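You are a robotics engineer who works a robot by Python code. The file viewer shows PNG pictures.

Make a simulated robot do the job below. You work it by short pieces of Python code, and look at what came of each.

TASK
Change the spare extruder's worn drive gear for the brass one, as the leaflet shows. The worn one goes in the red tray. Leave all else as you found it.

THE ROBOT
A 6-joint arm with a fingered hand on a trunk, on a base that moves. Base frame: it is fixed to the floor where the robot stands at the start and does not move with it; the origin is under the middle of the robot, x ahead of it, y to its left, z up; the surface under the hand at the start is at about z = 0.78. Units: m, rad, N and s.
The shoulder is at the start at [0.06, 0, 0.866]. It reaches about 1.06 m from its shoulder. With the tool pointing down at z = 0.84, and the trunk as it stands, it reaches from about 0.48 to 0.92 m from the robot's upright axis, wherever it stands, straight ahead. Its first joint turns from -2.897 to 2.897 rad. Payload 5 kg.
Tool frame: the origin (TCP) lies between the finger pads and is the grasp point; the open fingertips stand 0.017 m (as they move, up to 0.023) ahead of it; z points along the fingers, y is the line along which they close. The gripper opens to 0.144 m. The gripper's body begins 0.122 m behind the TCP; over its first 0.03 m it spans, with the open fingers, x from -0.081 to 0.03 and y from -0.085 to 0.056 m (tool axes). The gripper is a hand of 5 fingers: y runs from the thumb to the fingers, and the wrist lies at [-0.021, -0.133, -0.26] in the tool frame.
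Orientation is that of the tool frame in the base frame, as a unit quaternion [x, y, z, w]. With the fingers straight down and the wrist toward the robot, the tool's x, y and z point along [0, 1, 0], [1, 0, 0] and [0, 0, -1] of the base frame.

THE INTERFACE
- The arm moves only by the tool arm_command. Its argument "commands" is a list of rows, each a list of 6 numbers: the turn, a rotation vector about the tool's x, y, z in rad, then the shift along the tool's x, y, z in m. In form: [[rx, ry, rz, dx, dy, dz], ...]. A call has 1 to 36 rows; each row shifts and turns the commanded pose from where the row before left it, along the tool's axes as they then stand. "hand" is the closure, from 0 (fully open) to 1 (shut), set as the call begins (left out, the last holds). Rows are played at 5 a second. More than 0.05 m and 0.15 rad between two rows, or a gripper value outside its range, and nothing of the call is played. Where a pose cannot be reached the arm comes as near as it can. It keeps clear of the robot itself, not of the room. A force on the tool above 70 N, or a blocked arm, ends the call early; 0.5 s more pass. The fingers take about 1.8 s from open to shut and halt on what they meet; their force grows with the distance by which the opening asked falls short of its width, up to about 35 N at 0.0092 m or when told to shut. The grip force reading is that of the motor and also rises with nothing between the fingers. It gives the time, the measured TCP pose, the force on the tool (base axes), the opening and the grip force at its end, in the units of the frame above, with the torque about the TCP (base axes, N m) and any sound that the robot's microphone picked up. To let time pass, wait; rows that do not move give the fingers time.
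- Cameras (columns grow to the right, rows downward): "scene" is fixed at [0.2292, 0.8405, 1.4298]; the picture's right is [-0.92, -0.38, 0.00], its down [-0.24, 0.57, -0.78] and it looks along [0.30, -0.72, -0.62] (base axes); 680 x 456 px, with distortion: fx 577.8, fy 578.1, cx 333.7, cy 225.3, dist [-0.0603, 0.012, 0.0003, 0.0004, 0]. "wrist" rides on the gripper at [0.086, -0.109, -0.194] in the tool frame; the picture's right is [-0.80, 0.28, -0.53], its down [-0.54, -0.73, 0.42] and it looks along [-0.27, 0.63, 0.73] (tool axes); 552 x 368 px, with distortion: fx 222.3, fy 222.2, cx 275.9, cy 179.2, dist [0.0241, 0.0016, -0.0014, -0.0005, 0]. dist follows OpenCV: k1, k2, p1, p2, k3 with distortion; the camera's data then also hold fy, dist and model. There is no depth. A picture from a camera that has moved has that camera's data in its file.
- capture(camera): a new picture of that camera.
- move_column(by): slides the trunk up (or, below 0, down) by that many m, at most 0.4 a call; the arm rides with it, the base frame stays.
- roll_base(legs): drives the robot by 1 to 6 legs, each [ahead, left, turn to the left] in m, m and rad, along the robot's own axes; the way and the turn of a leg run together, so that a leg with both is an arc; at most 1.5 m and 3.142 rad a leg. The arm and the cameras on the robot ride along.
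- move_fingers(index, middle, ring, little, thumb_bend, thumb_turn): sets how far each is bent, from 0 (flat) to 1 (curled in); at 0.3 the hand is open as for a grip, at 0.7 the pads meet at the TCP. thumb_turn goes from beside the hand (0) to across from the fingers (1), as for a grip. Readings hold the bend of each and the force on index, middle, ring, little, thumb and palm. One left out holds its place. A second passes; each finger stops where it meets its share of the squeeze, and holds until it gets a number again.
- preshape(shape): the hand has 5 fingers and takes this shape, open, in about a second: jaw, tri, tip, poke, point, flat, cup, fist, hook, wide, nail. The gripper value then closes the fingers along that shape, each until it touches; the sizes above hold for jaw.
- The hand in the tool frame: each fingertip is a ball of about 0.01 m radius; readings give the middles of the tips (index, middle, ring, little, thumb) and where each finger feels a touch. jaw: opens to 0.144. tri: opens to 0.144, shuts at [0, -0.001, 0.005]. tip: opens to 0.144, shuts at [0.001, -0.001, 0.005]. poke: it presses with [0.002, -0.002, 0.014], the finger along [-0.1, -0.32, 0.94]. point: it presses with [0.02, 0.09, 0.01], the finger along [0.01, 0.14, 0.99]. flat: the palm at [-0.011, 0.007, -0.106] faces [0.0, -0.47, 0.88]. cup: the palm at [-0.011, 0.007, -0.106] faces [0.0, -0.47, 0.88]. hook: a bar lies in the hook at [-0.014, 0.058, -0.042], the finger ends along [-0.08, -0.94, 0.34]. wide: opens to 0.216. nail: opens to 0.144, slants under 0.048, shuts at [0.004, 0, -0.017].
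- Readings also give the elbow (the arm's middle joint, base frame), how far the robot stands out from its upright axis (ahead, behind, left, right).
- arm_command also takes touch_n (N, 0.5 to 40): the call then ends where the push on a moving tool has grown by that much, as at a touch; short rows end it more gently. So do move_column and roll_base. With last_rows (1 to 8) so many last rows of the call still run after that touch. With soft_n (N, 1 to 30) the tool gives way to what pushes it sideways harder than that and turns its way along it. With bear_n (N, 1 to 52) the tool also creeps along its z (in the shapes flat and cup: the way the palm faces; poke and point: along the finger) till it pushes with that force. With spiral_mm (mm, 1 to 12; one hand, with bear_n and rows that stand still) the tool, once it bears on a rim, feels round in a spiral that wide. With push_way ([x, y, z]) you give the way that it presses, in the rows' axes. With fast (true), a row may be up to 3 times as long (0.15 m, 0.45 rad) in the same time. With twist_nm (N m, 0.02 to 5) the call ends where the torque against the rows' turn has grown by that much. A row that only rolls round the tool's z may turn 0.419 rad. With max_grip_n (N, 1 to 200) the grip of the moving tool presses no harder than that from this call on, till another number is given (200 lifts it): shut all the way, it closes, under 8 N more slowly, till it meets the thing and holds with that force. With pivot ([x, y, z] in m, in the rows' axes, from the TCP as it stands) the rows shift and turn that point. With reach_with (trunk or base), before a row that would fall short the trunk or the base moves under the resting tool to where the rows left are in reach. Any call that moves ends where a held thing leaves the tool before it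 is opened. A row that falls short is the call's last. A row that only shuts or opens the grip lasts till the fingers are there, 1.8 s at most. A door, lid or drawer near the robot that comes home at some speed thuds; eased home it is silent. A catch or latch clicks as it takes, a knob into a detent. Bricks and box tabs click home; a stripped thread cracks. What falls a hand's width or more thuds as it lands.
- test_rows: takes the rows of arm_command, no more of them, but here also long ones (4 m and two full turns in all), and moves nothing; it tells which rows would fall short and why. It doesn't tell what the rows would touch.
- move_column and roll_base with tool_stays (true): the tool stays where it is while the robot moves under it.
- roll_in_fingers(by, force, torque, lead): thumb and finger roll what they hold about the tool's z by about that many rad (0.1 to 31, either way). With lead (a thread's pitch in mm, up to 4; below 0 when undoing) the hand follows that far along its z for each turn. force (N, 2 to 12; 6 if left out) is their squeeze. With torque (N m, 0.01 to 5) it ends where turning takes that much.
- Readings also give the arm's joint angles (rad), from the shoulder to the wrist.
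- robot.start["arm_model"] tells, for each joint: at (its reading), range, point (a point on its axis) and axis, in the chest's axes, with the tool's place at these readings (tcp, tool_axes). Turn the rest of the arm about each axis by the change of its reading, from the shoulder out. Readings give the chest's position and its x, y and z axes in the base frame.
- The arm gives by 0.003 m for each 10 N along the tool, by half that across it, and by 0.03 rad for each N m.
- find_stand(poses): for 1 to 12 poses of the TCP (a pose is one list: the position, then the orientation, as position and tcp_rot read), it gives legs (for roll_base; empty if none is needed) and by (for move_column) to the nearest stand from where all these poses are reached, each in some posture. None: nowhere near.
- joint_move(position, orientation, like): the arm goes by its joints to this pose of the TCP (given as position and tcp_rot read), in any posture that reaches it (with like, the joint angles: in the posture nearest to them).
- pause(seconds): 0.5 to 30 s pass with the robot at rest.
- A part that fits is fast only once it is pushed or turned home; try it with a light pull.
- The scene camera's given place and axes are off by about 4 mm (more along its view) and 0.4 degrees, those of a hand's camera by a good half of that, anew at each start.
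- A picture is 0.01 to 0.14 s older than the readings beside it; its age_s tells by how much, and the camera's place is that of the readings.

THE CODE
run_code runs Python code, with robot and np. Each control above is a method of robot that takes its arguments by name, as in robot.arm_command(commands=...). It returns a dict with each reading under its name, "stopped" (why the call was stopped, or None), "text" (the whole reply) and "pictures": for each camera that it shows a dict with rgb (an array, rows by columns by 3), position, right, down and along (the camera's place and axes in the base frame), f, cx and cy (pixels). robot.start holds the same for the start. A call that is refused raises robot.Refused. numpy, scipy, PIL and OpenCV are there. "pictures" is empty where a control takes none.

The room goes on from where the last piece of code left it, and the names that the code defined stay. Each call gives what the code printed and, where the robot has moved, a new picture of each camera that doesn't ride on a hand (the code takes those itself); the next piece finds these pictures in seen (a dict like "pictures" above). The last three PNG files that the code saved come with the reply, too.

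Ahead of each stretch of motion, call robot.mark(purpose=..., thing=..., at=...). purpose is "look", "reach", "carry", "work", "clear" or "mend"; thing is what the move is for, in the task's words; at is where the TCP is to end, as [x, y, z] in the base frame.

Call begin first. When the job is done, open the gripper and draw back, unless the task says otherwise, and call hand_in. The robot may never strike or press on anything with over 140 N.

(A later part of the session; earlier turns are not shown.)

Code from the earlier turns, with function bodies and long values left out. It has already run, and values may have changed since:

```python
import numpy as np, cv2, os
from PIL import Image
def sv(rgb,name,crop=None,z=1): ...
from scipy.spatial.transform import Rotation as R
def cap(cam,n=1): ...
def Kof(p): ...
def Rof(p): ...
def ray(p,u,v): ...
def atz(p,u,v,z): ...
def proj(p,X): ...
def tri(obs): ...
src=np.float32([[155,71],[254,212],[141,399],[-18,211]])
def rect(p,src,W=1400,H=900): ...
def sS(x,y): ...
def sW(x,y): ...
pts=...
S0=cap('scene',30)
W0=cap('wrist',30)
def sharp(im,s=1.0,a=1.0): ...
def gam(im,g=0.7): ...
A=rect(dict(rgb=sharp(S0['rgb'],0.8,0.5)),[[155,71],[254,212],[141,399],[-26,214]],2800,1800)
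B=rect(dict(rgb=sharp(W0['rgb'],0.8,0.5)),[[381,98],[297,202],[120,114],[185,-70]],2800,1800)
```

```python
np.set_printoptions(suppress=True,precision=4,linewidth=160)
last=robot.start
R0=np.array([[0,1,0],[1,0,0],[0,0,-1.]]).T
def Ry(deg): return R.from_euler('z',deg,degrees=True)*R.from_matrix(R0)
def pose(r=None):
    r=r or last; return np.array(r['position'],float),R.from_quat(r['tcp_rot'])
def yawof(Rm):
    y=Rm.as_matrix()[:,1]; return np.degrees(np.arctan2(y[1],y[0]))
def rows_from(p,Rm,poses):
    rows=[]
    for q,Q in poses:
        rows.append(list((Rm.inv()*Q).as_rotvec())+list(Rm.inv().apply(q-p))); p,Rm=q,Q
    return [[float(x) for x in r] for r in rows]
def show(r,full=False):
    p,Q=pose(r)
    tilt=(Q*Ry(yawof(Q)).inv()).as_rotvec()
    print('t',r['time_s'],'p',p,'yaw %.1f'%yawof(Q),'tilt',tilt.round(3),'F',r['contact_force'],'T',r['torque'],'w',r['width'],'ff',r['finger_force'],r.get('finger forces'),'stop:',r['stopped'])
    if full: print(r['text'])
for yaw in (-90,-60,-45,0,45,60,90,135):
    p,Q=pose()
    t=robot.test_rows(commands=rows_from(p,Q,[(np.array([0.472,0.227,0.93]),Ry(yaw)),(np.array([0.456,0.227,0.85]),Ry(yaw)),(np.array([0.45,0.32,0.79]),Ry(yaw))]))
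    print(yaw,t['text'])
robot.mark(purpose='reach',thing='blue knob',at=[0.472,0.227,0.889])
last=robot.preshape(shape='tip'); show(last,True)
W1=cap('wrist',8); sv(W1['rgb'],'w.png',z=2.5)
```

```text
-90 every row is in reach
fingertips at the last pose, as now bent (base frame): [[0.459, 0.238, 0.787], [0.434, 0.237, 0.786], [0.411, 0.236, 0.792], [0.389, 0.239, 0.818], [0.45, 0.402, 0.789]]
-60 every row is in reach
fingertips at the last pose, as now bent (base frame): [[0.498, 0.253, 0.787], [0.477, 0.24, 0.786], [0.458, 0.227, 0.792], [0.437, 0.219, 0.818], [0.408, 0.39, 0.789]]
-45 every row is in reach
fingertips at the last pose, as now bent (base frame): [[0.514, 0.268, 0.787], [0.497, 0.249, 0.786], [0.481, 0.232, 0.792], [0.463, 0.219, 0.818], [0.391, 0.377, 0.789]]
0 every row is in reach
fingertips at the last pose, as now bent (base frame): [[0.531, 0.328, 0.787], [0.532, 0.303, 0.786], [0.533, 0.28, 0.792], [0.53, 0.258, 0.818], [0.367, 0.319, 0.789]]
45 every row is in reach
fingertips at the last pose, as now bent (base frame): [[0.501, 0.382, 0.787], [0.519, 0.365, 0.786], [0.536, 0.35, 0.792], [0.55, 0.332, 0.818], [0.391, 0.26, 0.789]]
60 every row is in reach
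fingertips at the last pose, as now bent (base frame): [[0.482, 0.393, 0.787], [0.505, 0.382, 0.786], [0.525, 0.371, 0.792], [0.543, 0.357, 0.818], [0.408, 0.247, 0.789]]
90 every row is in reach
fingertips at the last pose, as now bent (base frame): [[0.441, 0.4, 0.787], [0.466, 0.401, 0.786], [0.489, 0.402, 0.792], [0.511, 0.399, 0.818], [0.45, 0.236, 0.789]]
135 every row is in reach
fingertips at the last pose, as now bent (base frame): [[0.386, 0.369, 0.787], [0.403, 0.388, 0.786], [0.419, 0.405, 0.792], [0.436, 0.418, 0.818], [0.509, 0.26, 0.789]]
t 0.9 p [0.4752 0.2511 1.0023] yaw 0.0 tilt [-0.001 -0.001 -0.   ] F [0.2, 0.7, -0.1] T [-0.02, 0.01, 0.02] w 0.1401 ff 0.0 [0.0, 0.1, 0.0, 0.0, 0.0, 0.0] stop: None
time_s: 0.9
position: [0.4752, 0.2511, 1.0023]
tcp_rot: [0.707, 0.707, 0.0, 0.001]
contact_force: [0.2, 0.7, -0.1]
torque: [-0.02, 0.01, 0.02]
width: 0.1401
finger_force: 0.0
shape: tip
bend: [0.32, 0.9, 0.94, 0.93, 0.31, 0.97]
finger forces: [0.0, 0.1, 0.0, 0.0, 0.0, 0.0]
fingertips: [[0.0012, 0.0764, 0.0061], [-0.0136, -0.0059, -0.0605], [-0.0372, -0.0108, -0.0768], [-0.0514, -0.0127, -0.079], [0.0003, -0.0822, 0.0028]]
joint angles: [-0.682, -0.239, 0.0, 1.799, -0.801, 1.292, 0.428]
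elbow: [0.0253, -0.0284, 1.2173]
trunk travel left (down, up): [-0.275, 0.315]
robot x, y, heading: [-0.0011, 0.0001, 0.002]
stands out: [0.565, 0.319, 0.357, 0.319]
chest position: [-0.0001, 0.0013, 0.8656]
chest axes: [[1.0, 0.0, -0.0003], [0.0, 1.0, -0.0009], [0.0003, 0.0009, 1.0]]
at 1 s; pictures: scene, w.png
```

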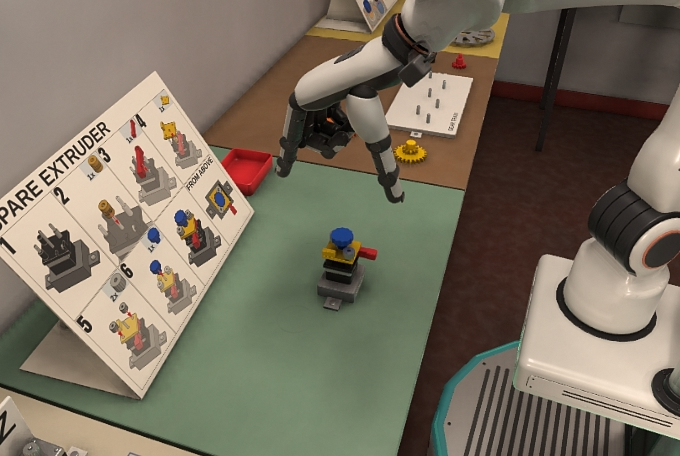

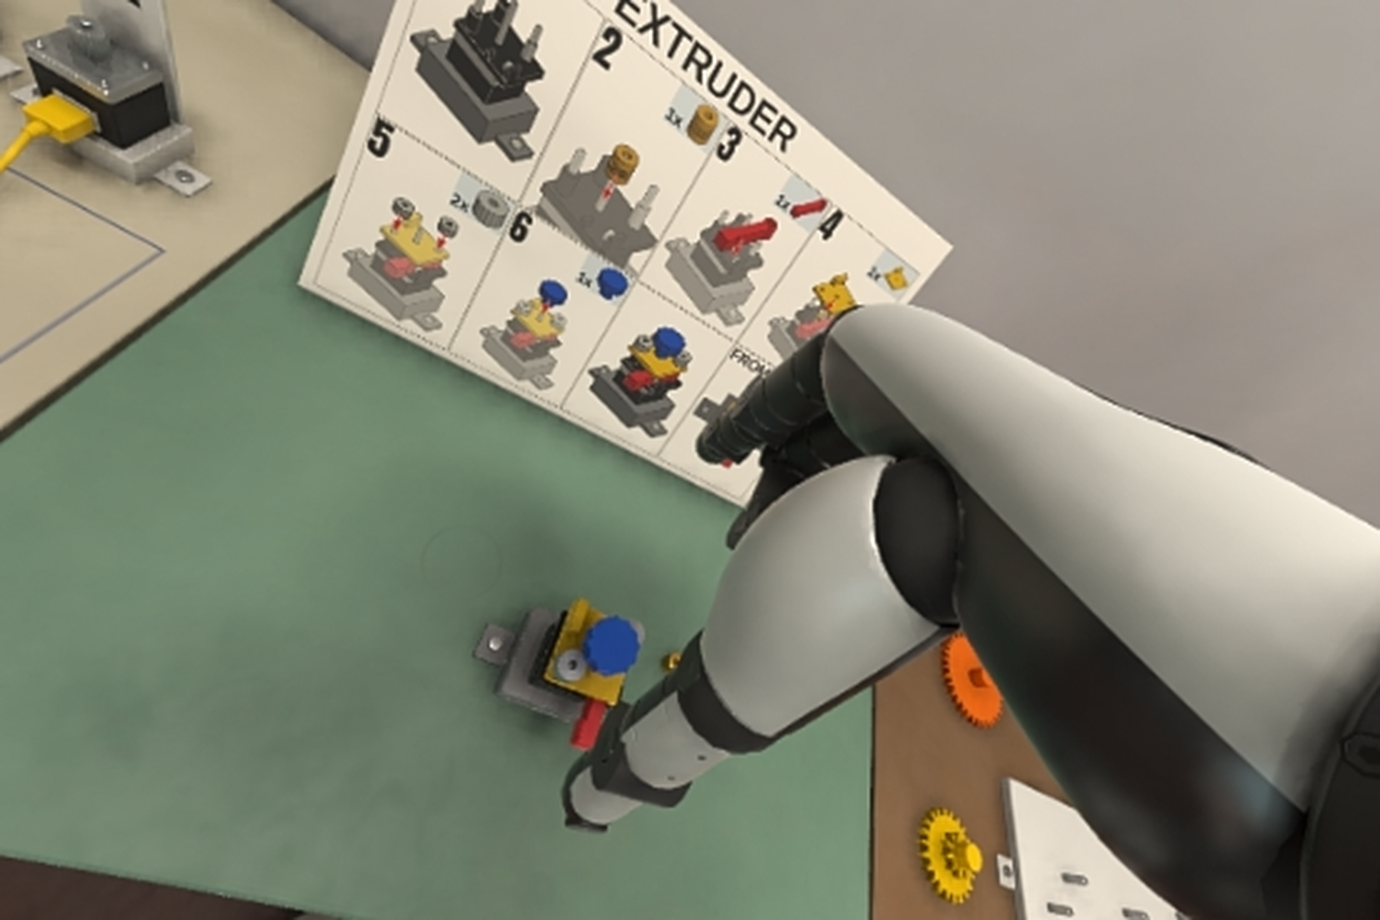

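```python
from scipy.spatial.transform import Slerp
from scipy.interpolate import PchipInterpolator
def plan(wps,step=0.025,rstep=0.12,start=None,ease=True,minrows=2):
    p,Q=start or pose()
    P=[p]+[np.array(w[0],float) for w in wps]; Qs=[Q]+[w[1] if isinstance(w[1],R) else Ry(w[1]) for w in wps]
    L=[max(np.linalg.norm(P[i+1]-P[i])/step,(Qs[i].inv()*Qs[i+1]).magnitude()/rstep,1e-3) for i in range(len(wps))]
    s=np.r_[0,np.cumsum(L)]
    n=max(minrows,int(np.ceil(s[-1]*(1.25 if ease else 1))))
    u=np.arange(1,n+1)/n
    if ease: u=u-0.2*np.sin(2*np.pi*u)/(2*np.pi)*2.2
    u=np.clip(u*s[-1],0,s[-1])
    f=PchipInterpolator(s,np.array(P)); sl=Slerp(s,R.concatenate(Qs))
    return rows_from(p,Q,[(f(x),sl(x)) for x in u])
def go(wps,step=0.025,rstep=0.11,hold=0,ease=True,minrows=2,start=None,full=False,**kw):
    global last
    rows=plan(wps,step,rstep,start,ease,minrows)+[[0.]*6]*hold
    last=robot.arm_command(commands=rows,**kw); show(last,full); return last
def tips(r=None):
    r=r or last; p,Q=pose(r); t=np.array(r['fingertips']); return t[0],t[4],p+Q.apply(t[0]),p+Q.apply(t[4])
LOG=[]
def look(n=10,scene=False):
    w=cap('wrist',n); w['r']=last; LOG.append(w); return w
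def crop(p,X,half=45,z=10,name='c.png',pts=None,g=0.85,lines=None):
    u,v=proj(p,X)[0]; x0,y0=int(round(u))-half,int(round(v))-half
    M=np.float32([[z,0,-x0*z+(z-1)/2],[0,z,-y0*z+(z-1)/2]])
    im=cv2.warpAffine(np.asarray(p['rgb'],np.float32),M,(2*half*z,2*half*z),flags=cv2.INTER_CUBIC)
    im=np.ascontiguousarray(gam(im,g).astype(np.uint8))
    def T(P): return (proj(p,P)-[x0,y0])*z+(z-1)/2
    if pts is not None:
        for a in T(pts): cv2.drawMarker(im,tuple(int(round(x)) for x in a),(255,0,255),cv2.MARKER_CROSS,10,1)
    for l in (lines or []): cv2.polylines(im,[np.round(T(l)*16).astype(np.int32)],False,(0,255,255),1,cv2.LINE_AA,4)
    if name: Image.fromarray(im).save(name)
    p['_c']=(x0,y0,z)
    return im
def unc(p,x,y):
    x0,y0,z=p['_c']; return (p,x0+(x-(z-1)/2)/z,y0+(y-(z-1)/2)/z)
robot.mark(purpose='reach',thing='blue knob',at=[0.472,0.227,0.889])
go([([0.4724,0.2272,0.925],12)],step=0.015,hand=0.6,hold=2)
print(tips())
W2=look(); sv(W2['rgb'],'w.png',z=2.5); crop(W2,[0.472,0.227,0.86],55,10);
```

```text
t 3.6 p [0.4723 0.2261 0.9251] yaw 12.2 tilt [ 0.004  0.005 -0.   ] F [-0.8, -0.2, -0.7] T [-0.01, 0.02, 0.0] w 0.0572 ff 0.0 [0.0, 0.1, 0.0, 0.1, 0.0, 0.0] stop: None
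(array([0.0001, 0.0394, 0.0059]), array([ 0.0006, -0.0401,  0.0042]), array([0.5108, 0.2345, 0.9191]), array([0.433 , 0.2182, 0.9211]))
at 4 s; pictures: scene, w.png, c.png
```

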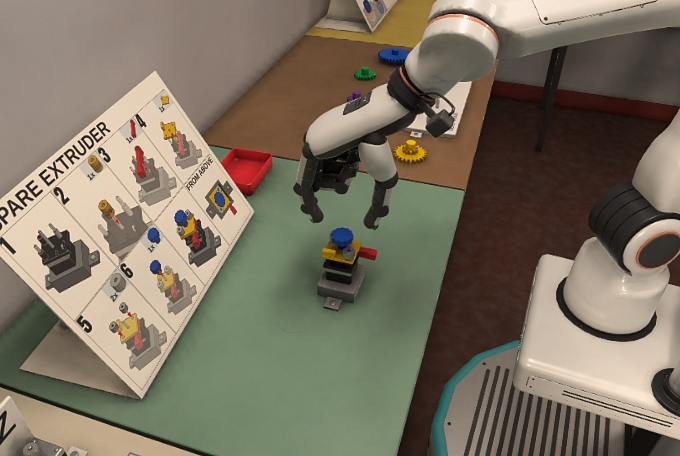

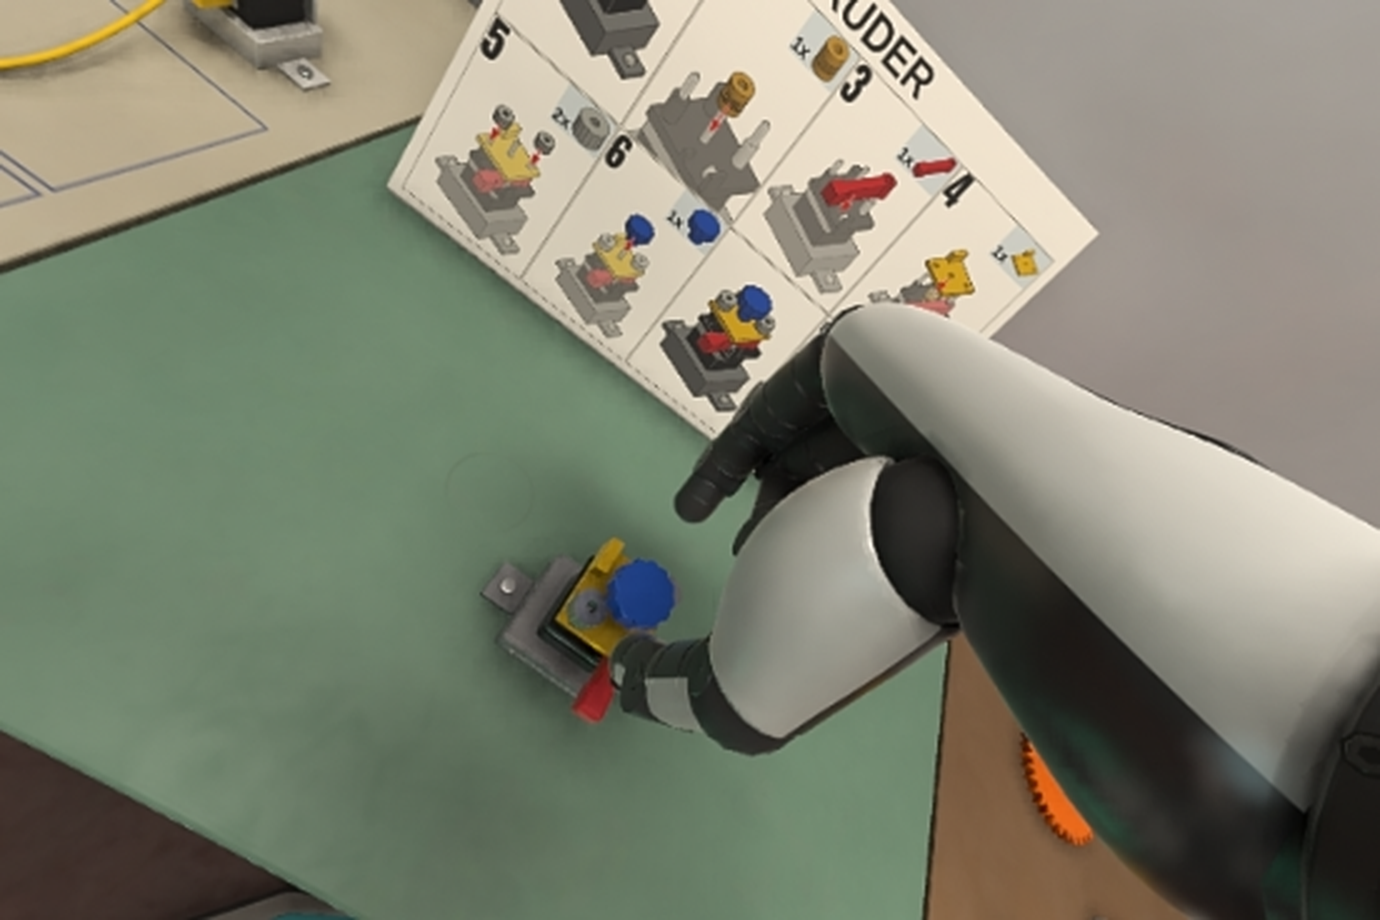

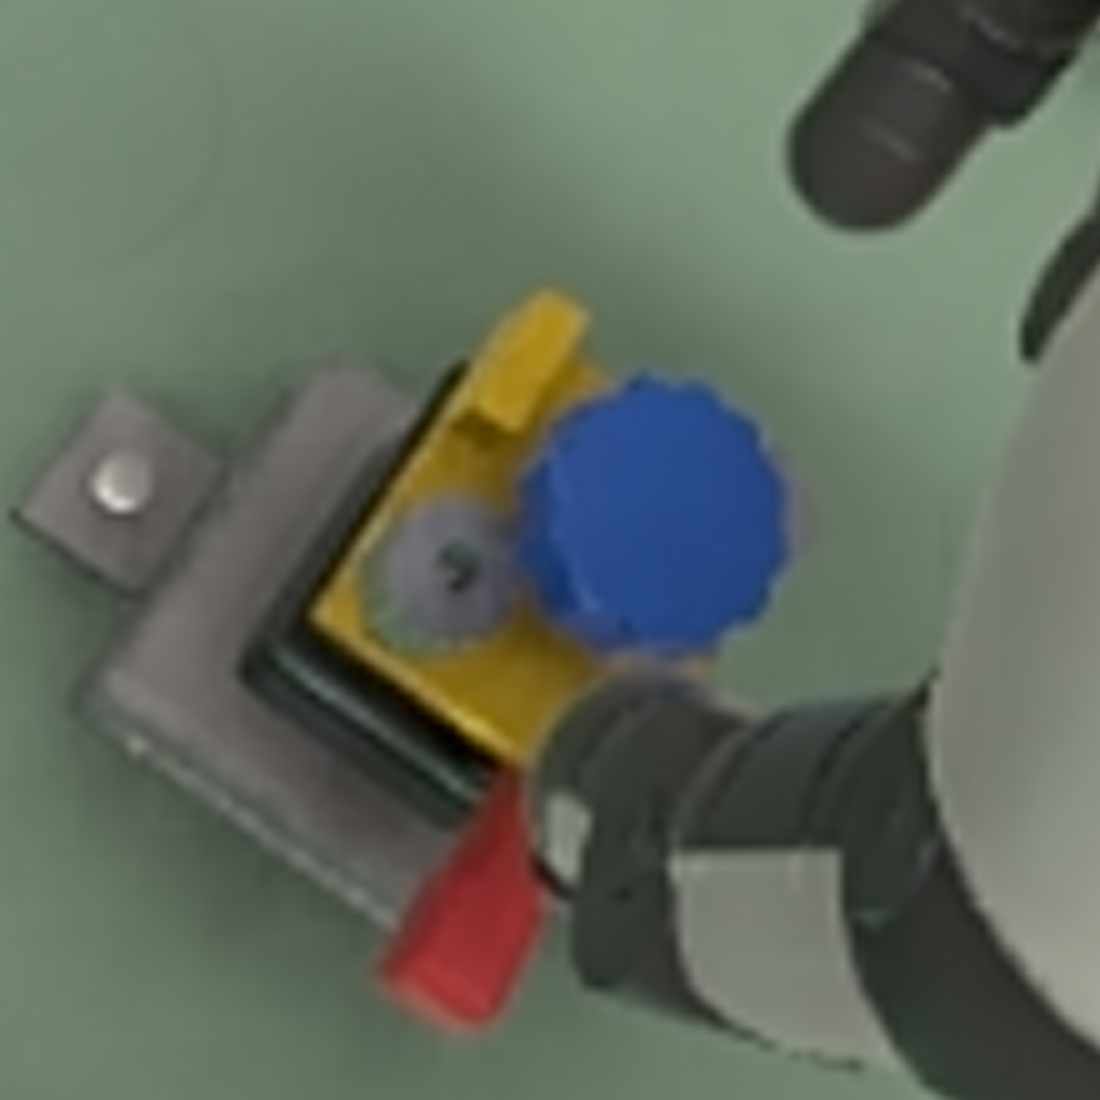

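```python
def circ(c,r,n=48):
    a=np.linspace(0,2*np.pi,n+1); return np.array(c)+np.c_[r*np.cos(a),r*np.sin(a),0*a]
def ball(p,c,r,n=48):
    d=np.array(c)-p['position']; d/=np.linalg.norm(d); e1=np.cross(d,[0,0,1.]); e1/=np.linalg.norm(e1); e2=np.cross(d,e1)
    a=np.linspace(0,2*np.pi,n+1)[:,None]; return np.array(c)+r*(np.cos(a)*e1+np.sin(a)*e2)
S2=cap('scene',10); S2['r']=last
_,_,ti,tt=tips()
kn=[0.4724,0.2272,0.8892]
crop(W2,[0.472,0.227,0.88],55,10,'c.png',pts=[ti,tt,kn,[0.4563,0.2407,0.875],[0.4697,0.2712,0.79]],lines=[ball(W2,ti,.009),ball(W2,tt,.01),circ(kn,.016)])
crop(S2,[0.472,0.227,0.90],60,9,'s.png',pts=[ti,tt,kn],lines=[ball(S2,ti,.009),ball(S2,tt,.01),circ(kn,.016)],g=0.6);
print(W2['position'],W2['along'],W0['position'])
```

```text
[0.3481 0.2884 1.1209] [ 0.6659 -0.1263 -0.7353] [0.3666 0.3394 1.1953]
at 4 s; pictures: c.png, s.png
```

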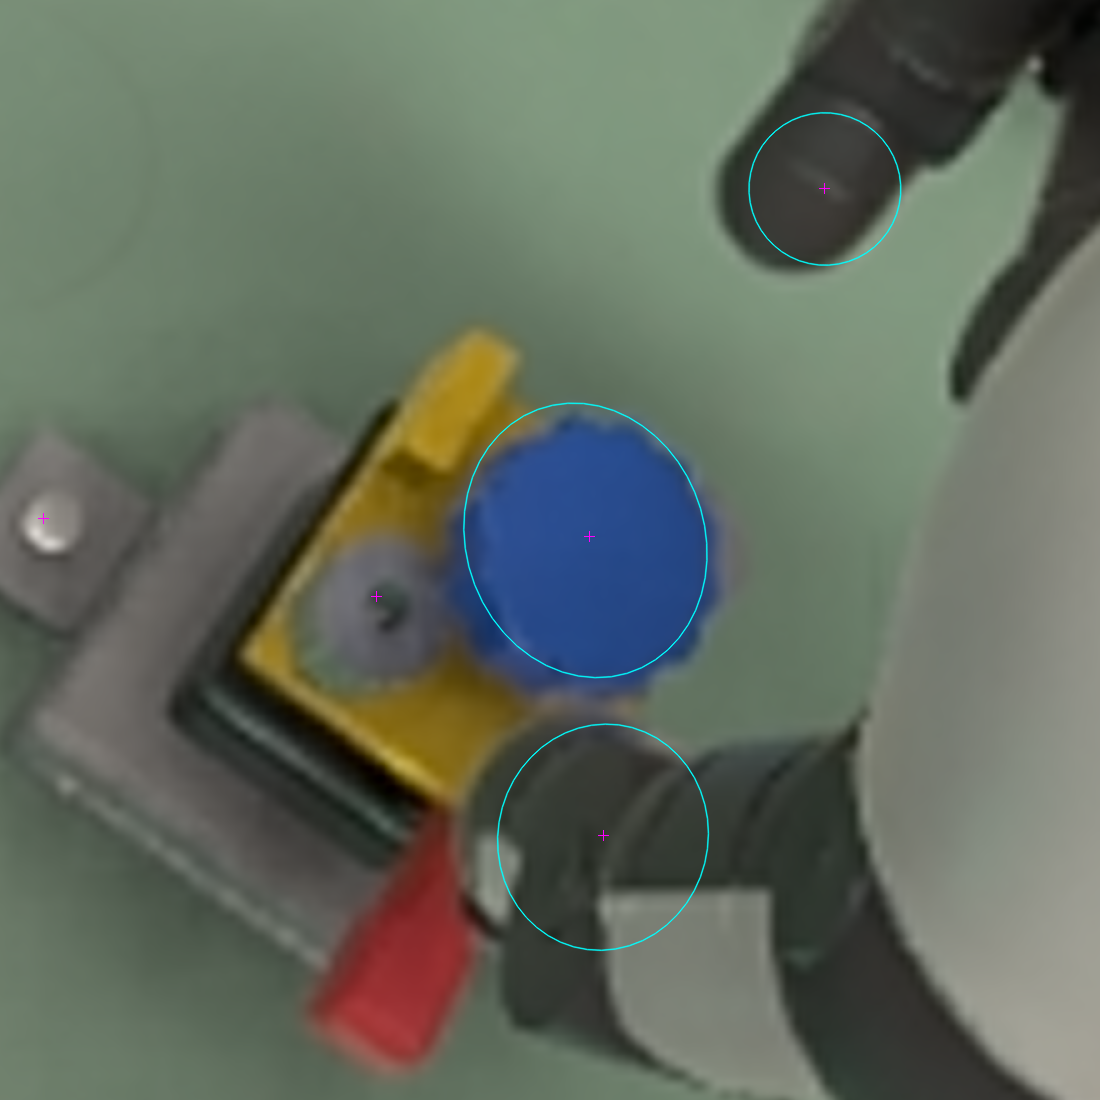

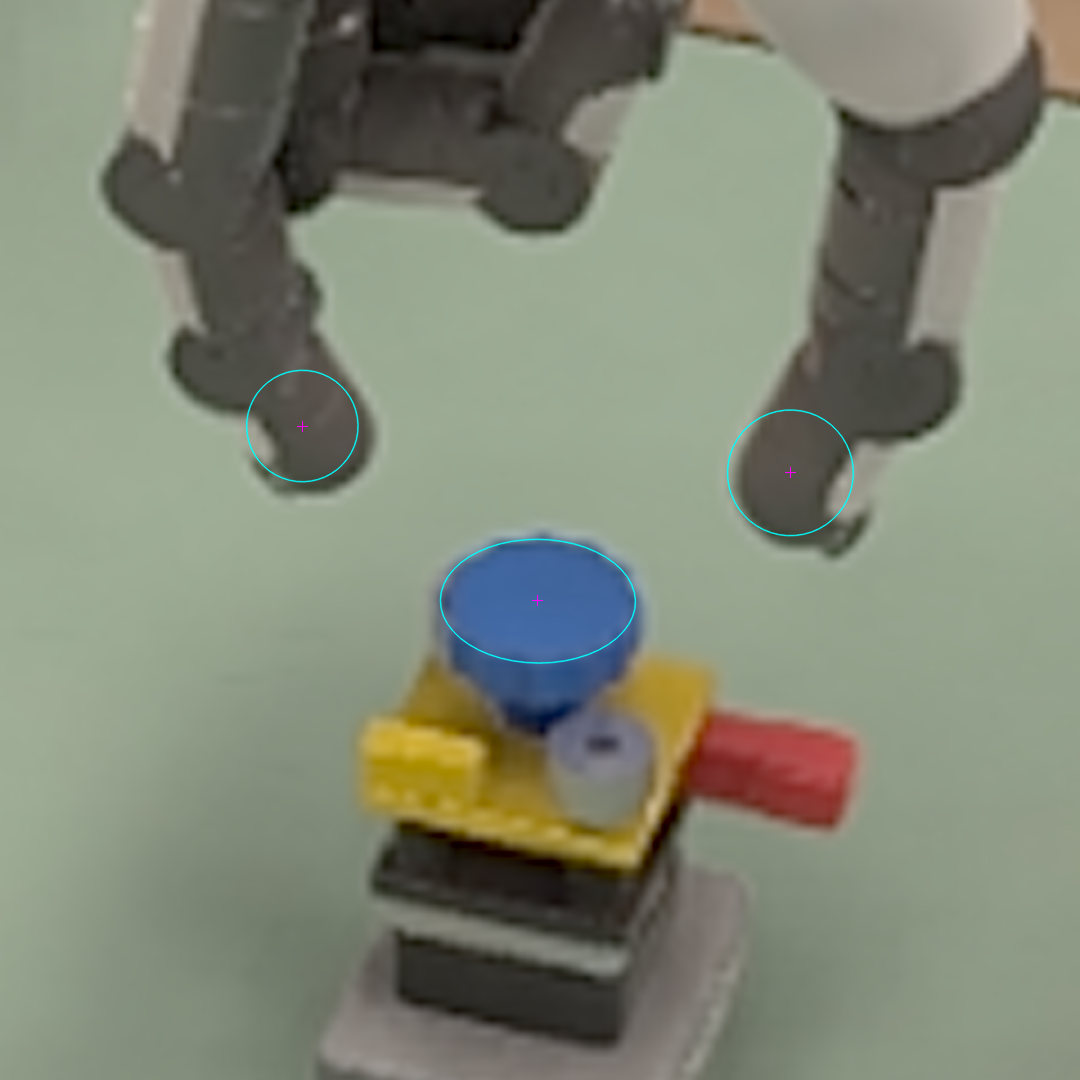

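```python
from scipy.optimize import least_squares
from scipy.ndimage import map_coordinates
def edges_radial(p,c2,r2,a0,a1,chan=lambda im:im[...,1],w=4,n=30,sign=1):
    im=chan(np.asarray(p['rgb'],float)); out=[]
    for a in np.radians(np.linspace(a0,a1,n)):
        d=np.array([np.cos(a),np.sin(a)]); t=np.linspace(r2-w,r2+w,81)
        v=map_coordinates(im,[c2[1]+t*d[1],c2[0]+t*d[0]],order=3,mode='nearest')
        g=sign*np.gradient(v); i=np.argmax(g); out.append(c2+t[i]*d)
    return np.array(out)
def fit_ball(p,c3,a0,a1,off=(0,0),r=0.0095,w=2.5):
    c2=proj(p,c3)[0]+off; r2=np.linalg.norm(proj(p,ball(p,c3,r))-proj(p,c3)[0],axis=1).mean()
    E=edges_radial(p,c2,r2,a0,a1,w=w)
    D=np.array([ray(p,*e)[1] for e in E]); dist=np.linalg.norm(c3-p['position'])
    def f(x):
        d=ray(p,x[0],x[1])[1]; return (np.linalg.norm(np.cross(D,d),axis=1)*dist-x[2])*1000
    s=least_squares(f,[*c2,r],loss='soft_l1',f_scale=0.2,x_scale=[1,1,.001])
    print('ball',s.x[:2]-proj(p,c3)[0],'r',s.x[2],'rms',s.fun.std()); return s.x[:2]
bi_w=fit_ball(W2,ti,45,215,(-2.7,.3),0.009)
bi_s=fit_ball(S2,ti,-30,130,(.8,.7)); bt_s=fit_ball(S2,tt,85,210,(.6,1.2))
_,_,ti1,tt1=tips(dict(position=[0.4752, 0.2511, 1.0023],tcp_rot=[0.707, 0.707, 0.0, 0.001],fingertips=[[0.0012, 0.0764, 0.0061],0,0,0,[0.0003, -0.0822, 0.0028]][:1]*4+[[0.0003, -0.0822, 0.0028]]))
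S1=dict(seen['scene'])
crop(W1,ti1,20,12,'a.png',lines=[ball(W1,ti1,.009)]); crop(W1,tt1,25,12,'b.png',lines=[ball(W1,tt1,.01)]);
im=crop(W2,[0.472,0.227,0.85],48,14,'c.png')
```

```text
ball [-2.8685  0.4515] r 0.009353123170058304 rms 0.08958045700753925
ball [0.556  0.4782] r 0.010902180415447651 rms 0.3270024355954912
ball [1.5133 0.8141] r 0.0110190543813562 rms 0.08696165095167205
at 4 s; pictures: a.png, b.png, c.png
```

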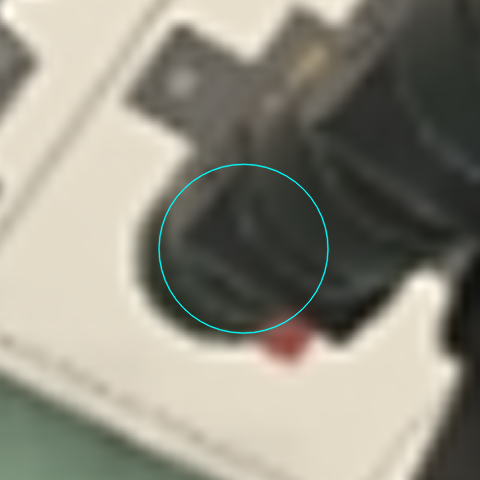

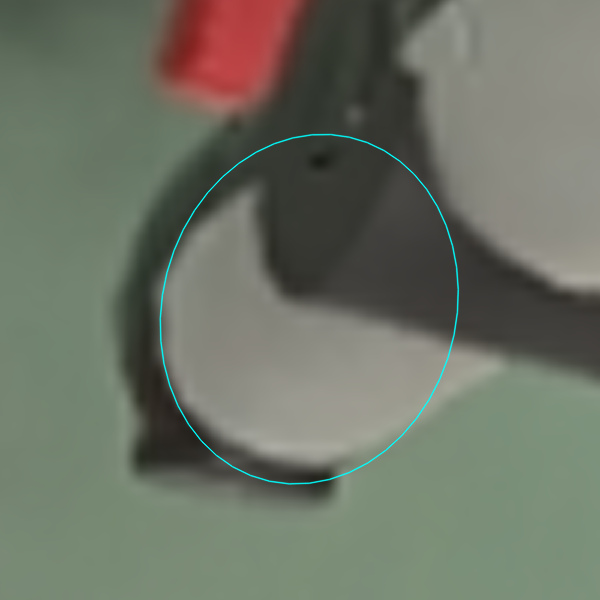

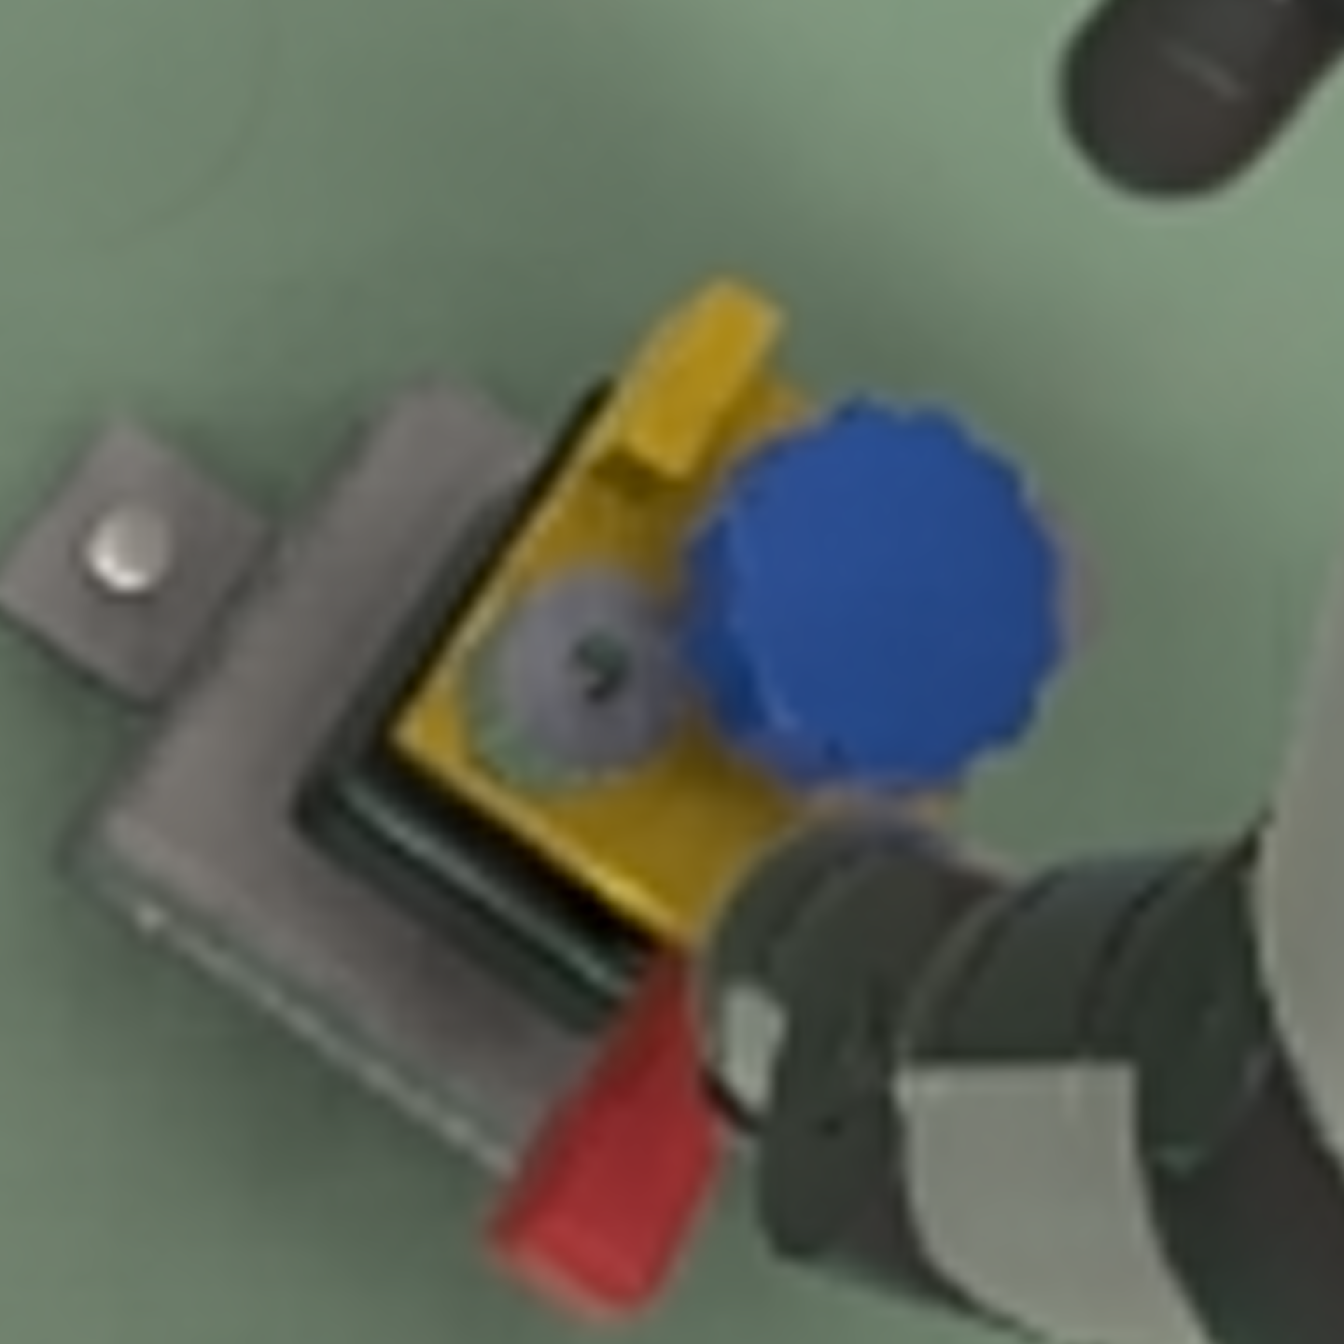

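```python
bt_w=fit_ball(W2,tt,170,260,(-3,-0.5),0.0112)
def strip(p): return {k:v for k,v in p.items() if k!='rgb'}
def corr(p,x):
    q=dict(p); Rm=Rof(p)
    q['position']=np.array(p['position'])+Rm@x[:3]
    Rn=Rm@R.from_rotvec(x[3:6]).as_matrix(); q['right'],q['down'],q['along']=Rn.T
    return q
def isS(p): return p['f']>400
o=lambda x,y:unc(W2,x,y)
def sW0(x,y): return (W0,180+(x+.5)/10-.5,225+(y+.5)/10-.5)
def sS1(x,y): return (S0,305+(x+.5)/10-.5,215+(y+.5)/10-.5)
def wf(p,x,y): return (p,(x+.5)/2.5-.5,(y+.5)/2.5-.5)
OB={'knob':[sS1(369,200),sW0(657,338),o(895,588)],
'nut':[sS1(440,356),sW0(494,414),o(600,666)],
'screw':[sS1(277,872),sW0(184,326),o(130,548)],
'covNL':[sS1(478,472),sW0(384,462),o(396,738)],
'covNR':[sS1(563,268),sW0(660,570)],
'baseNL':[sS1(497,785),sW0(208,530),o(102,835)],
'baseFL':[sS1(124,700),sW0(358,178),o(440,368)],
'earF':[sS1(183,915),sW0(172,243),o(120,414)],
'lfL':[(S0,141.2,398.5),wf(W1,299,284),wf(W2,387,188)],
'lfTR':[(S0,154.8,70.5),wf(W1,952,247),wf(W2,1098,233)],
}
KN=[(ti,(W2,*bi_w),0.6),(tt,(W2,*bt_w),0.6),(ti,(S2,*bi_s),0.6),(tt,(S2,*bt_s),0.6)]
def solve(OB,KN,verbose=True):
    global XS,XW,PT
    names=list(OB); X0=[tri(OB[k])[0] for k in names]
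    ps=np.array([.004,.004,.007,.007,.007,.007]); pw=np.array([.0024]*3+[.0042]*3)
    def f(x):
        r=[x[:6]/ps,x[6:12]/pw]
        C=lambda p:corr(p,x[:6] if isS(p) else x[6:12])
        for i,k in enumerate(names):
            for p,u,v in OB[k]: r.append((proj(C(p),x[12+3*i:15+3*i])[0]-[u,v])/0.4)
        for X,(p,u,v),s in KN: r.append((proj(C(p),X)[0]-[u,v])/s)
        return np.concatenate(r)
    s=least_squares(f,np.r_[np.zeros(12),np.ravel(X0)],x_scale=1e-3,loss='soft_l1',f_scale=1.5)
    XS,XW=s.x[:6],s.x[6:12]; PT={k:s.x[12+3*i:15+3*i] for i,k in enumerate(names)}
    cov=np.linalg.inv(s.jac.T@s.jac); sd=np.sqrt(np.diag(cov))
    if verbose:
        print('XS',XS,'XW',XW)
        for i,k in enumerate(names): print(k,PT[k],'sd',sd[12+3*i:15+3*i],[ (proj(cc(p),PT[k])[0]-[u,v]).round(1).tolist() for p,u,v in OB[k]])
        print([(proj(cc(p),X)[0]-[u,v]).round(1).tolist() for X,(p,u,v),s in KN])
def cc(p): return corr(p,XS if isS(p) else XW)
solve(OB,KN)
```

```text
ball [-2.4148 -0.0543] r 0.010929239247085743 rms 0.16863955219911778
XS [ 0.0003  0.0003  0.0101  0.0017 -0.0023  0.0038] XW [ 0.0017 -0.0009 -0.0013 -0.0013  0.0038 -0.0024]
knob [0.4758 0.2221 0.8852] sd [0.0009 0.0009 0.0015] [[0.2, 0.0], [0.5, -0.3], [-0.4, 0.1]]
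nut [0.4593 0.2364 0.8719] sd [0.0008 0.0008 0.0015] [[-0.1, -0.0], [0.3, 0.0], [-0.3, 0.0]]
screw [0.4722 0.2679 0.7893] sd [0.001  0.0009 0.0018] [[0.0, 0.1], [0.2, 0.1], [-0.1, -0.2]]
covNL [0.4496 0.2445 0.8586] sd [0.0008 0.0009 0.0017] [[0.2, 0.3], [0.2, 0.6], [0.1, -0.7]]
covNR [0.4531 0.2001 0.8623] sd [0.0009 0.0015 0.002 ] [[0.1, 0.0], [0.0, -0.1]]
baseNL [0.4433 0.2523 0.8049] sd [0.0009 0.001  0.0018] [[-0.2, -0.2], [0.1, -0.3], [-0.3, 0.4]]
baseFL [0.5029 0.2561 0.804 ] sd [0.001  0.0009 0.0018] [[-0.2, -0.1], [-0.0, 0.1], [-0.1, 0.1]]
earF [0.4841 0.2773 0.7847] sd [0.001  0.001  0.0018] [[-0.2, -0.1], [-0.6, 0.0], [0.3, 0.2]]
lfL [0.6361 0.5214 0.7861] sd [0.002  0.0019 0.002 ] [[0.1, 0.1], [-0.3, 0.1], [0.5, -0.1]]
lfTR [0.8388 0.1316 1.0468] sd [0.0033 0.0023 0.0018] [[0.0, 0.0], [0.3, -0.1], [-0.2, -0.0]]
[[0.5, -0.1], [-0.3, 0.0], [0.3, 0.2], [0.0, -0.2]]
at 4 s; pictures: none, as the robot has not moved
```

```python
robot.mark(purpose='reach',thing='blue knob',at=[0.4755,0.2222,0.886])
go([([0.4755,0.2222,0.905],12),([0.4755,0.2222,0.886],12)],step=0.01,hand=0.68,hold=1,touch_n=6)
W3=look(); _,_,ti,tt=tips(); print(tips())
crop(cc(W3),[0.4755,0.2222,0.87],50,10,'c.png',pts=[ti,tt,PT['knob']],lines=[circ(PT['knob'],.016),ball(cc(W3),ti,.0095)])
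S3=cap('scene',8); crop(cc(S3),[0.4755,0.2222,0.88],45,10,'s.png',pts=[ti,tt,PT['knob']],g=0.6);
```

```text
t 5.6 p [0.4752 0.2229 0.8846] yaw 12.1 tilt [-0.005 -0.006 -0.   ] F [-0.2, -0.2, 1.2] T [0.0, -0.01, 0.0] w 0.0453 ff 0.0 [0.0, 0.1, 0.0, 0.0, 0.1, 0.0] stop: None
(array([0.0006, 0.0328, 0.0051]), array([-0.0003, -0.0341,  0.0038]), array([0.5072, 0.2303, 0.8797]), array([0.4419, 0.2154, 0.8806]))
at 6 s; pictures: scene, c.png, s.png
```

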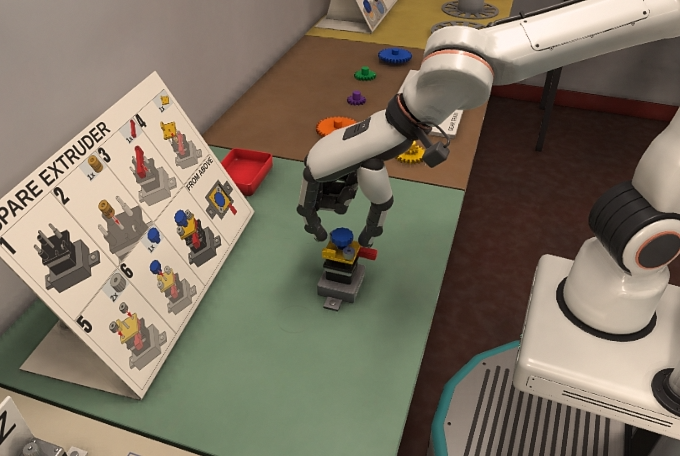

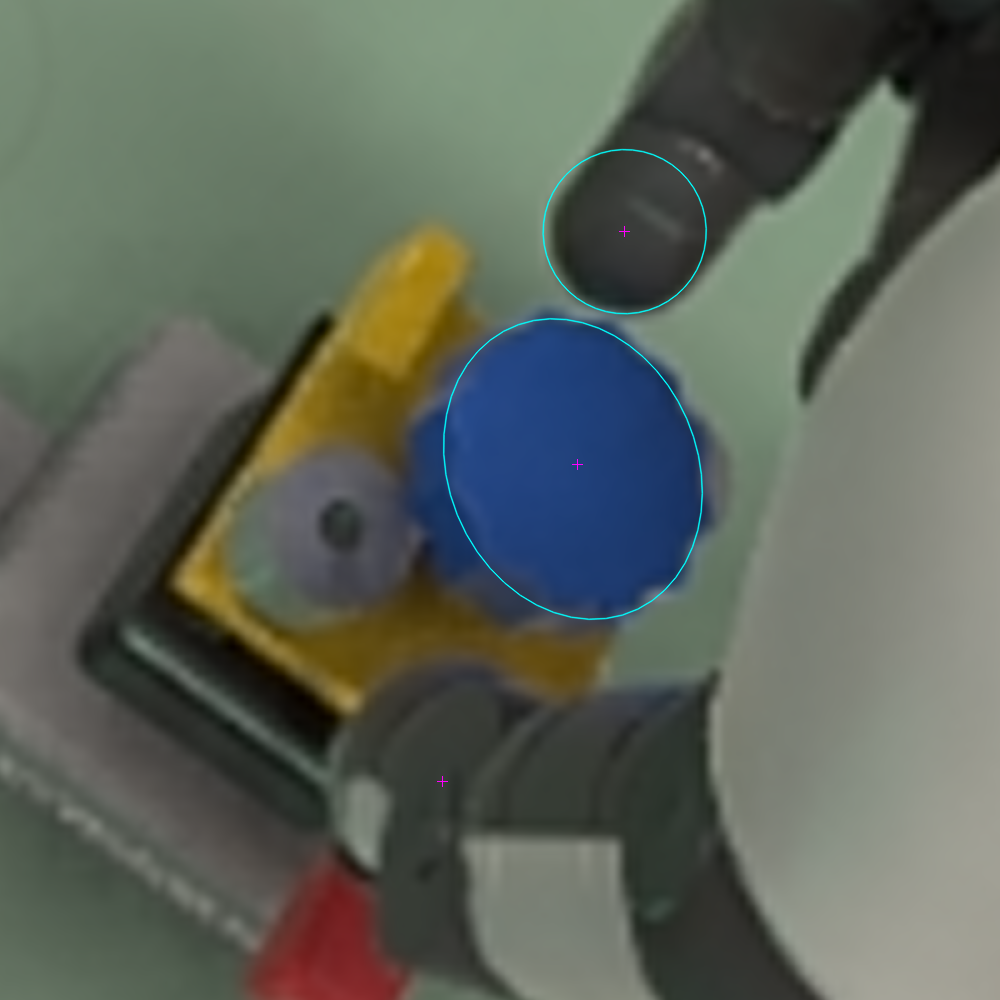

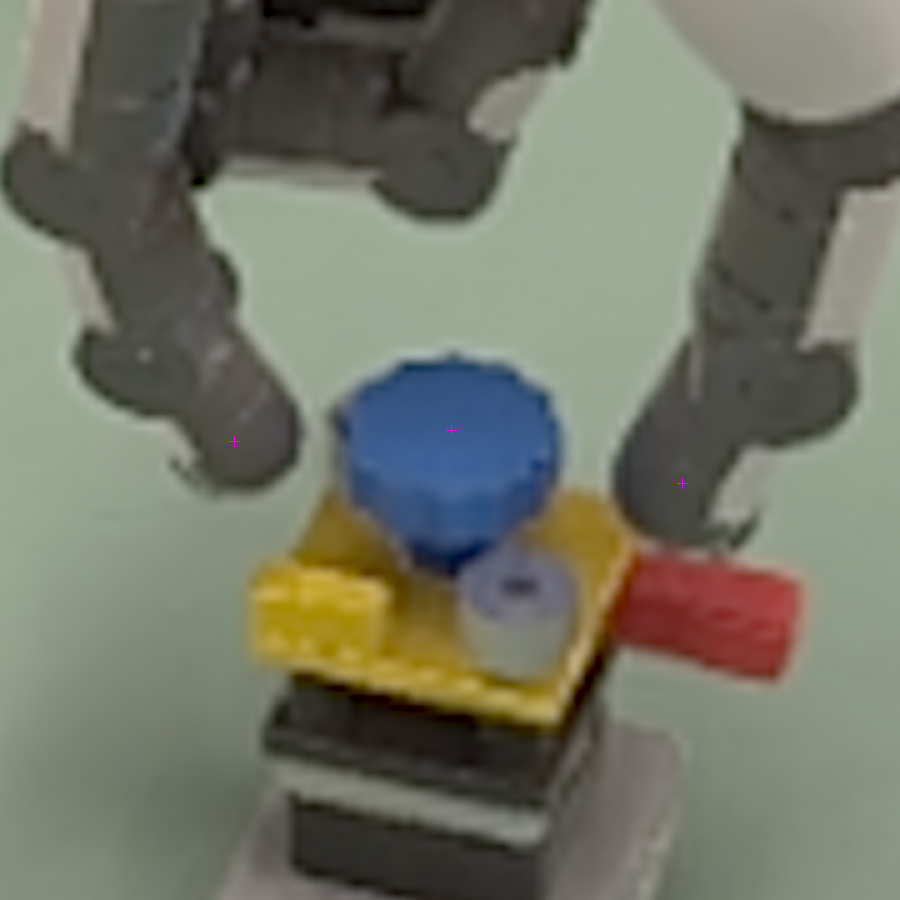

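```python
t=robot.test_rows(commands=[[0,0,0,0,0,0]]); print(t)
t=robot.test_rows(commands=[[0,0,0,0,0,-0.2]]); print(t)
print(tips())
robot.mark(purpose='reach',thing='blue knob',at=[0.4755,0.2222,0.886])
last=robot.arm_command(commands=[[0.]*6]*4,hand=1.0,max_grip_n=12); show(last,True); print(tips())
G_knob=last
W4=look(); _,_,ti,tt=tips()
crop(cc(W4),[0.4755,0.2222,0.87],50,10,'c.png',pts=[ti,tt,PT['knob']]);
```

```text
{'stopped': None, 'text': 'every row is in reach\nfingertips at the last pose, as now bent (base frame): [[0.508, 0.231, 0.879], [0.474, 0.211, 0.952], [0.473, 0.187, 0.963], [0.475, 0.171, 0.974], [0.443, 0.216, 0.881]]', 'every row is in reach': '', 'fingertips at the last pose, as now bent (base frame)': [[0.508, 0.231, 0.879], [0.474, 0.211, 0.952], [0.473, 0.187, 0.963], [0.475, 0.171, 0.974], [0.443, 0.216, 0.881]], 'pictures': {}}
{'stopped': None, 'text': 'every row is in reach\nfingertips at the last pose, as now bent (base frame): [[0.508, 0.231, 1.079], [0.473, 0.211, 1.152], [0.473, 0.187, 1.163], [0.474, 0.171, 1.174], [0.442, 0.217, 1.081]]', 'every row is in reach': '', 'fingertips at the last pose, as now bent (base frame)': [[0.508, 0.231, 1.079], [0.473, 0.211, 1.152], [0.473, 0.187, 1.163], [0.474, 0.171, 1.174], [0.442, 0.217, 1.081]], 'pictures': {}}
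(array([0.0006, 0.0328, 0.0051]), array([-0.0003, -0.0341,  0.0038]), array([0.5072, 0.2303, 0.8797]), array([0.4419, 0.2154, 0.8806]))
t 7.7 p [0.4752 0.2228 0.8844] yaw 11.9 tilt [-0.005 -0.006 -0.   ] F [0.9, -0.1, 0.5] T [-0.02, -0.03, -0.02] w 0.0293 ff 12.0 [10.2, 0.0, 0.1, 0.0, 9.9, 0.0] stop: None
time_s: 7.7
position: [0.4752, 0.2228, 0.8844]
tcp_rot: [0.63, 0.777, 0.0, 0.004]
contact_force: [0.9, -0.1, 0.5]
mean force: [0.21, -0.17, 0.17]
torque: [-0.02, -0.03, -0.02]
width: 0.0293
finger_force: 12.0
shape: tip
bend: [0.61, 1.0, 1.0, 1.0, 0.62, 1.0]
finger forces: [10.2, 0.0, 0.1, 0.0, 9.9, 0.0]
fingertips: [[0.0006, 0.0248, 0.0056], [-0.0124, -0.0056, -0.0817], [-0.0355, -0.0088, -0.0916], [-0.0513, -0.0087, -0.0992], [0.0009, -0.0258, 0.0034]]
touch: [[0.0007, 0.0178, 0.006], -, -, -, [-0.0012, -0.0159, 0.0031]]
joint angles: [-0.543, -0.309, 0.0, 2.145, -0.527, 0.822, 0.293]
elbow: [-0.0009, -0.034, 1.2121]
joints allow a turn about the tool's z of: [2.618, -2.269]
trunk travel left (down, up): [-0.275, 0.315]
robot x, y, heading: [-0.0011, 0.0001, 0.002]
stands out: [0.54, 0.319, 0.319, 0.319]
chest position: [-0.0, 0.0012, 0.8656]
chest axes: [[1.0, 0.0, -0.0003], [0.0, 1.0, -0.0008], [0.0003, 0.0008, 1.0]]
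(array([0.0006, 0.0248, 0.0056]), array([ 0.0009, -0.0258,  0.0034]), array([0.4994, 0.2285, 0.8789]), array([0.4498, 0.2183, 0.8809]))
at 8 s; pictures: scene, c.png
```

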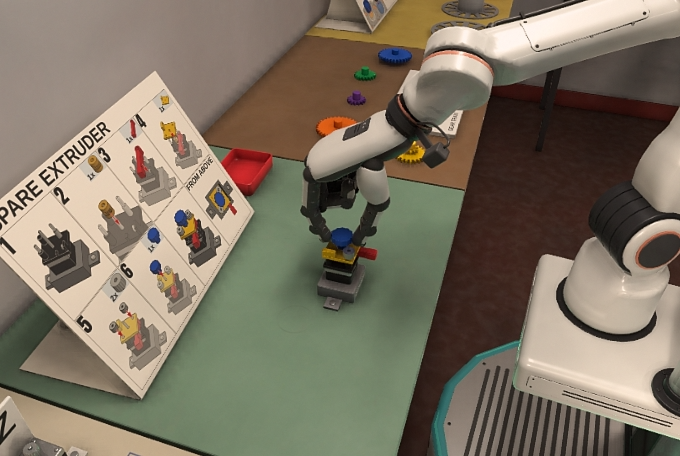

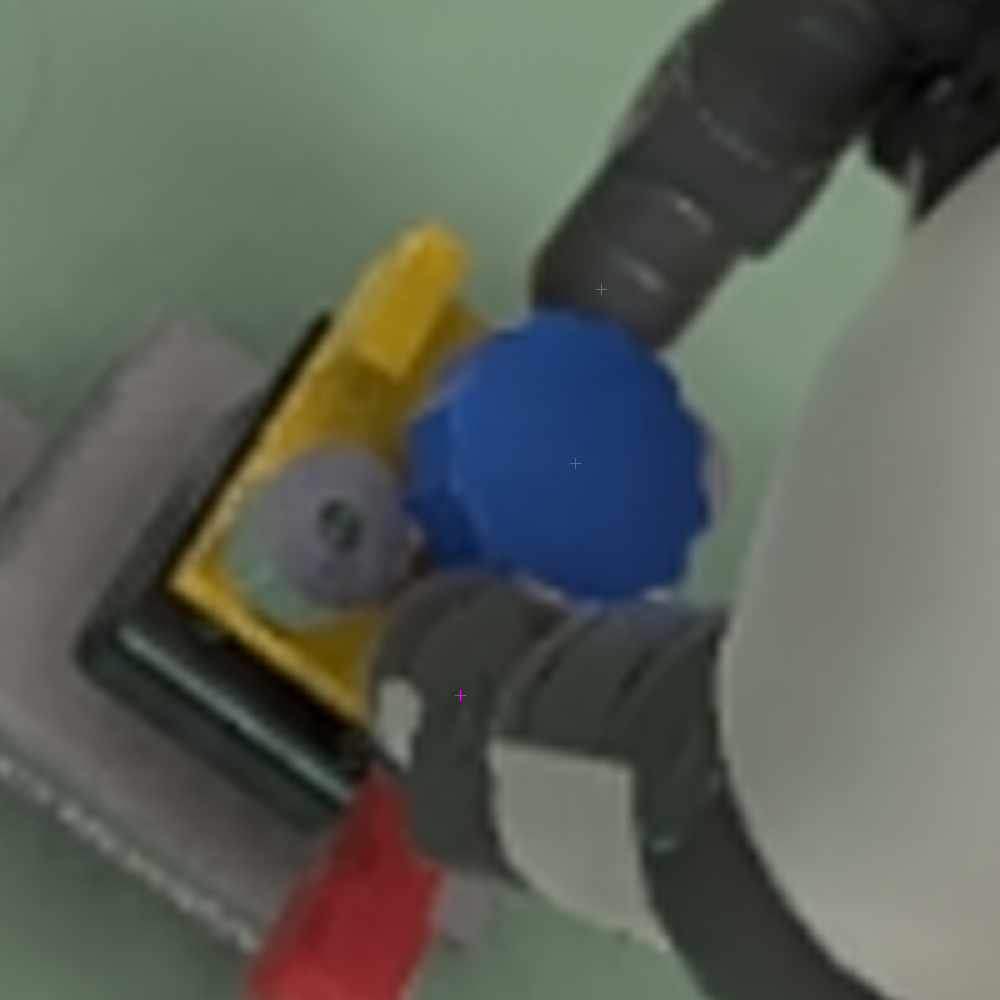

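```python
FK='fingertips at the last pose, as now bent (base frame)'
def cmdpose(n=4):
    rng=np.random.default_rng(0); A=[];B=[];Ms=[]
    p,Q=pose()
    ft=np.array(last['fingertips'],float)
    for rv in ([0,0,0],[0,0,3.0],[3.0,0,0],[0,3.0,0]):
        for i in range(n):
            d=rng.uniform(-0.4,0.4,3)
            t=robot.test_rows(commands=[[float(x) for x in list(rv)+list(d)]])
            if FK in t: A.append((R.from_rotvec(rv),d)); B.append(np.array(t[FK]))
    def f(x):
        Qc=R.from_rotvec(x[3:6])*Q; F=ft+x[6:].reshape(5,3)
        return np.concatenate([(p+x[:3]+Qc.apply(d+r.apply(F))-b).ravel() for (r,d),b in zip(A,B)]+[x[6:]*0.1])*1000
    s=least_squares(f,np.zeros(21),x_scale=1e-3)
    Qc=R.from_rotvec(s.x[3:6])*Q
    print('cmd',p+s.x[:3],'yaw %.2f'%yawof(Qc),'tilt',(Qc*Ry(yawof(Qc)).inv()).as_rotvec(),'rms',round(s.fun.std(),2),len(A))
    return p+s.x[:3],Qc
import time; t0=time.time(); c=cmdpose(); print(time.time()-t0)
```

```text
cmd [0.4761 0.2232 0.8854] yaw 11.85 tilt [-0.0017 -0.0029 -0.    ] rms 0.26 16
5.887725114822388
at 8 s; pictures: scene
```

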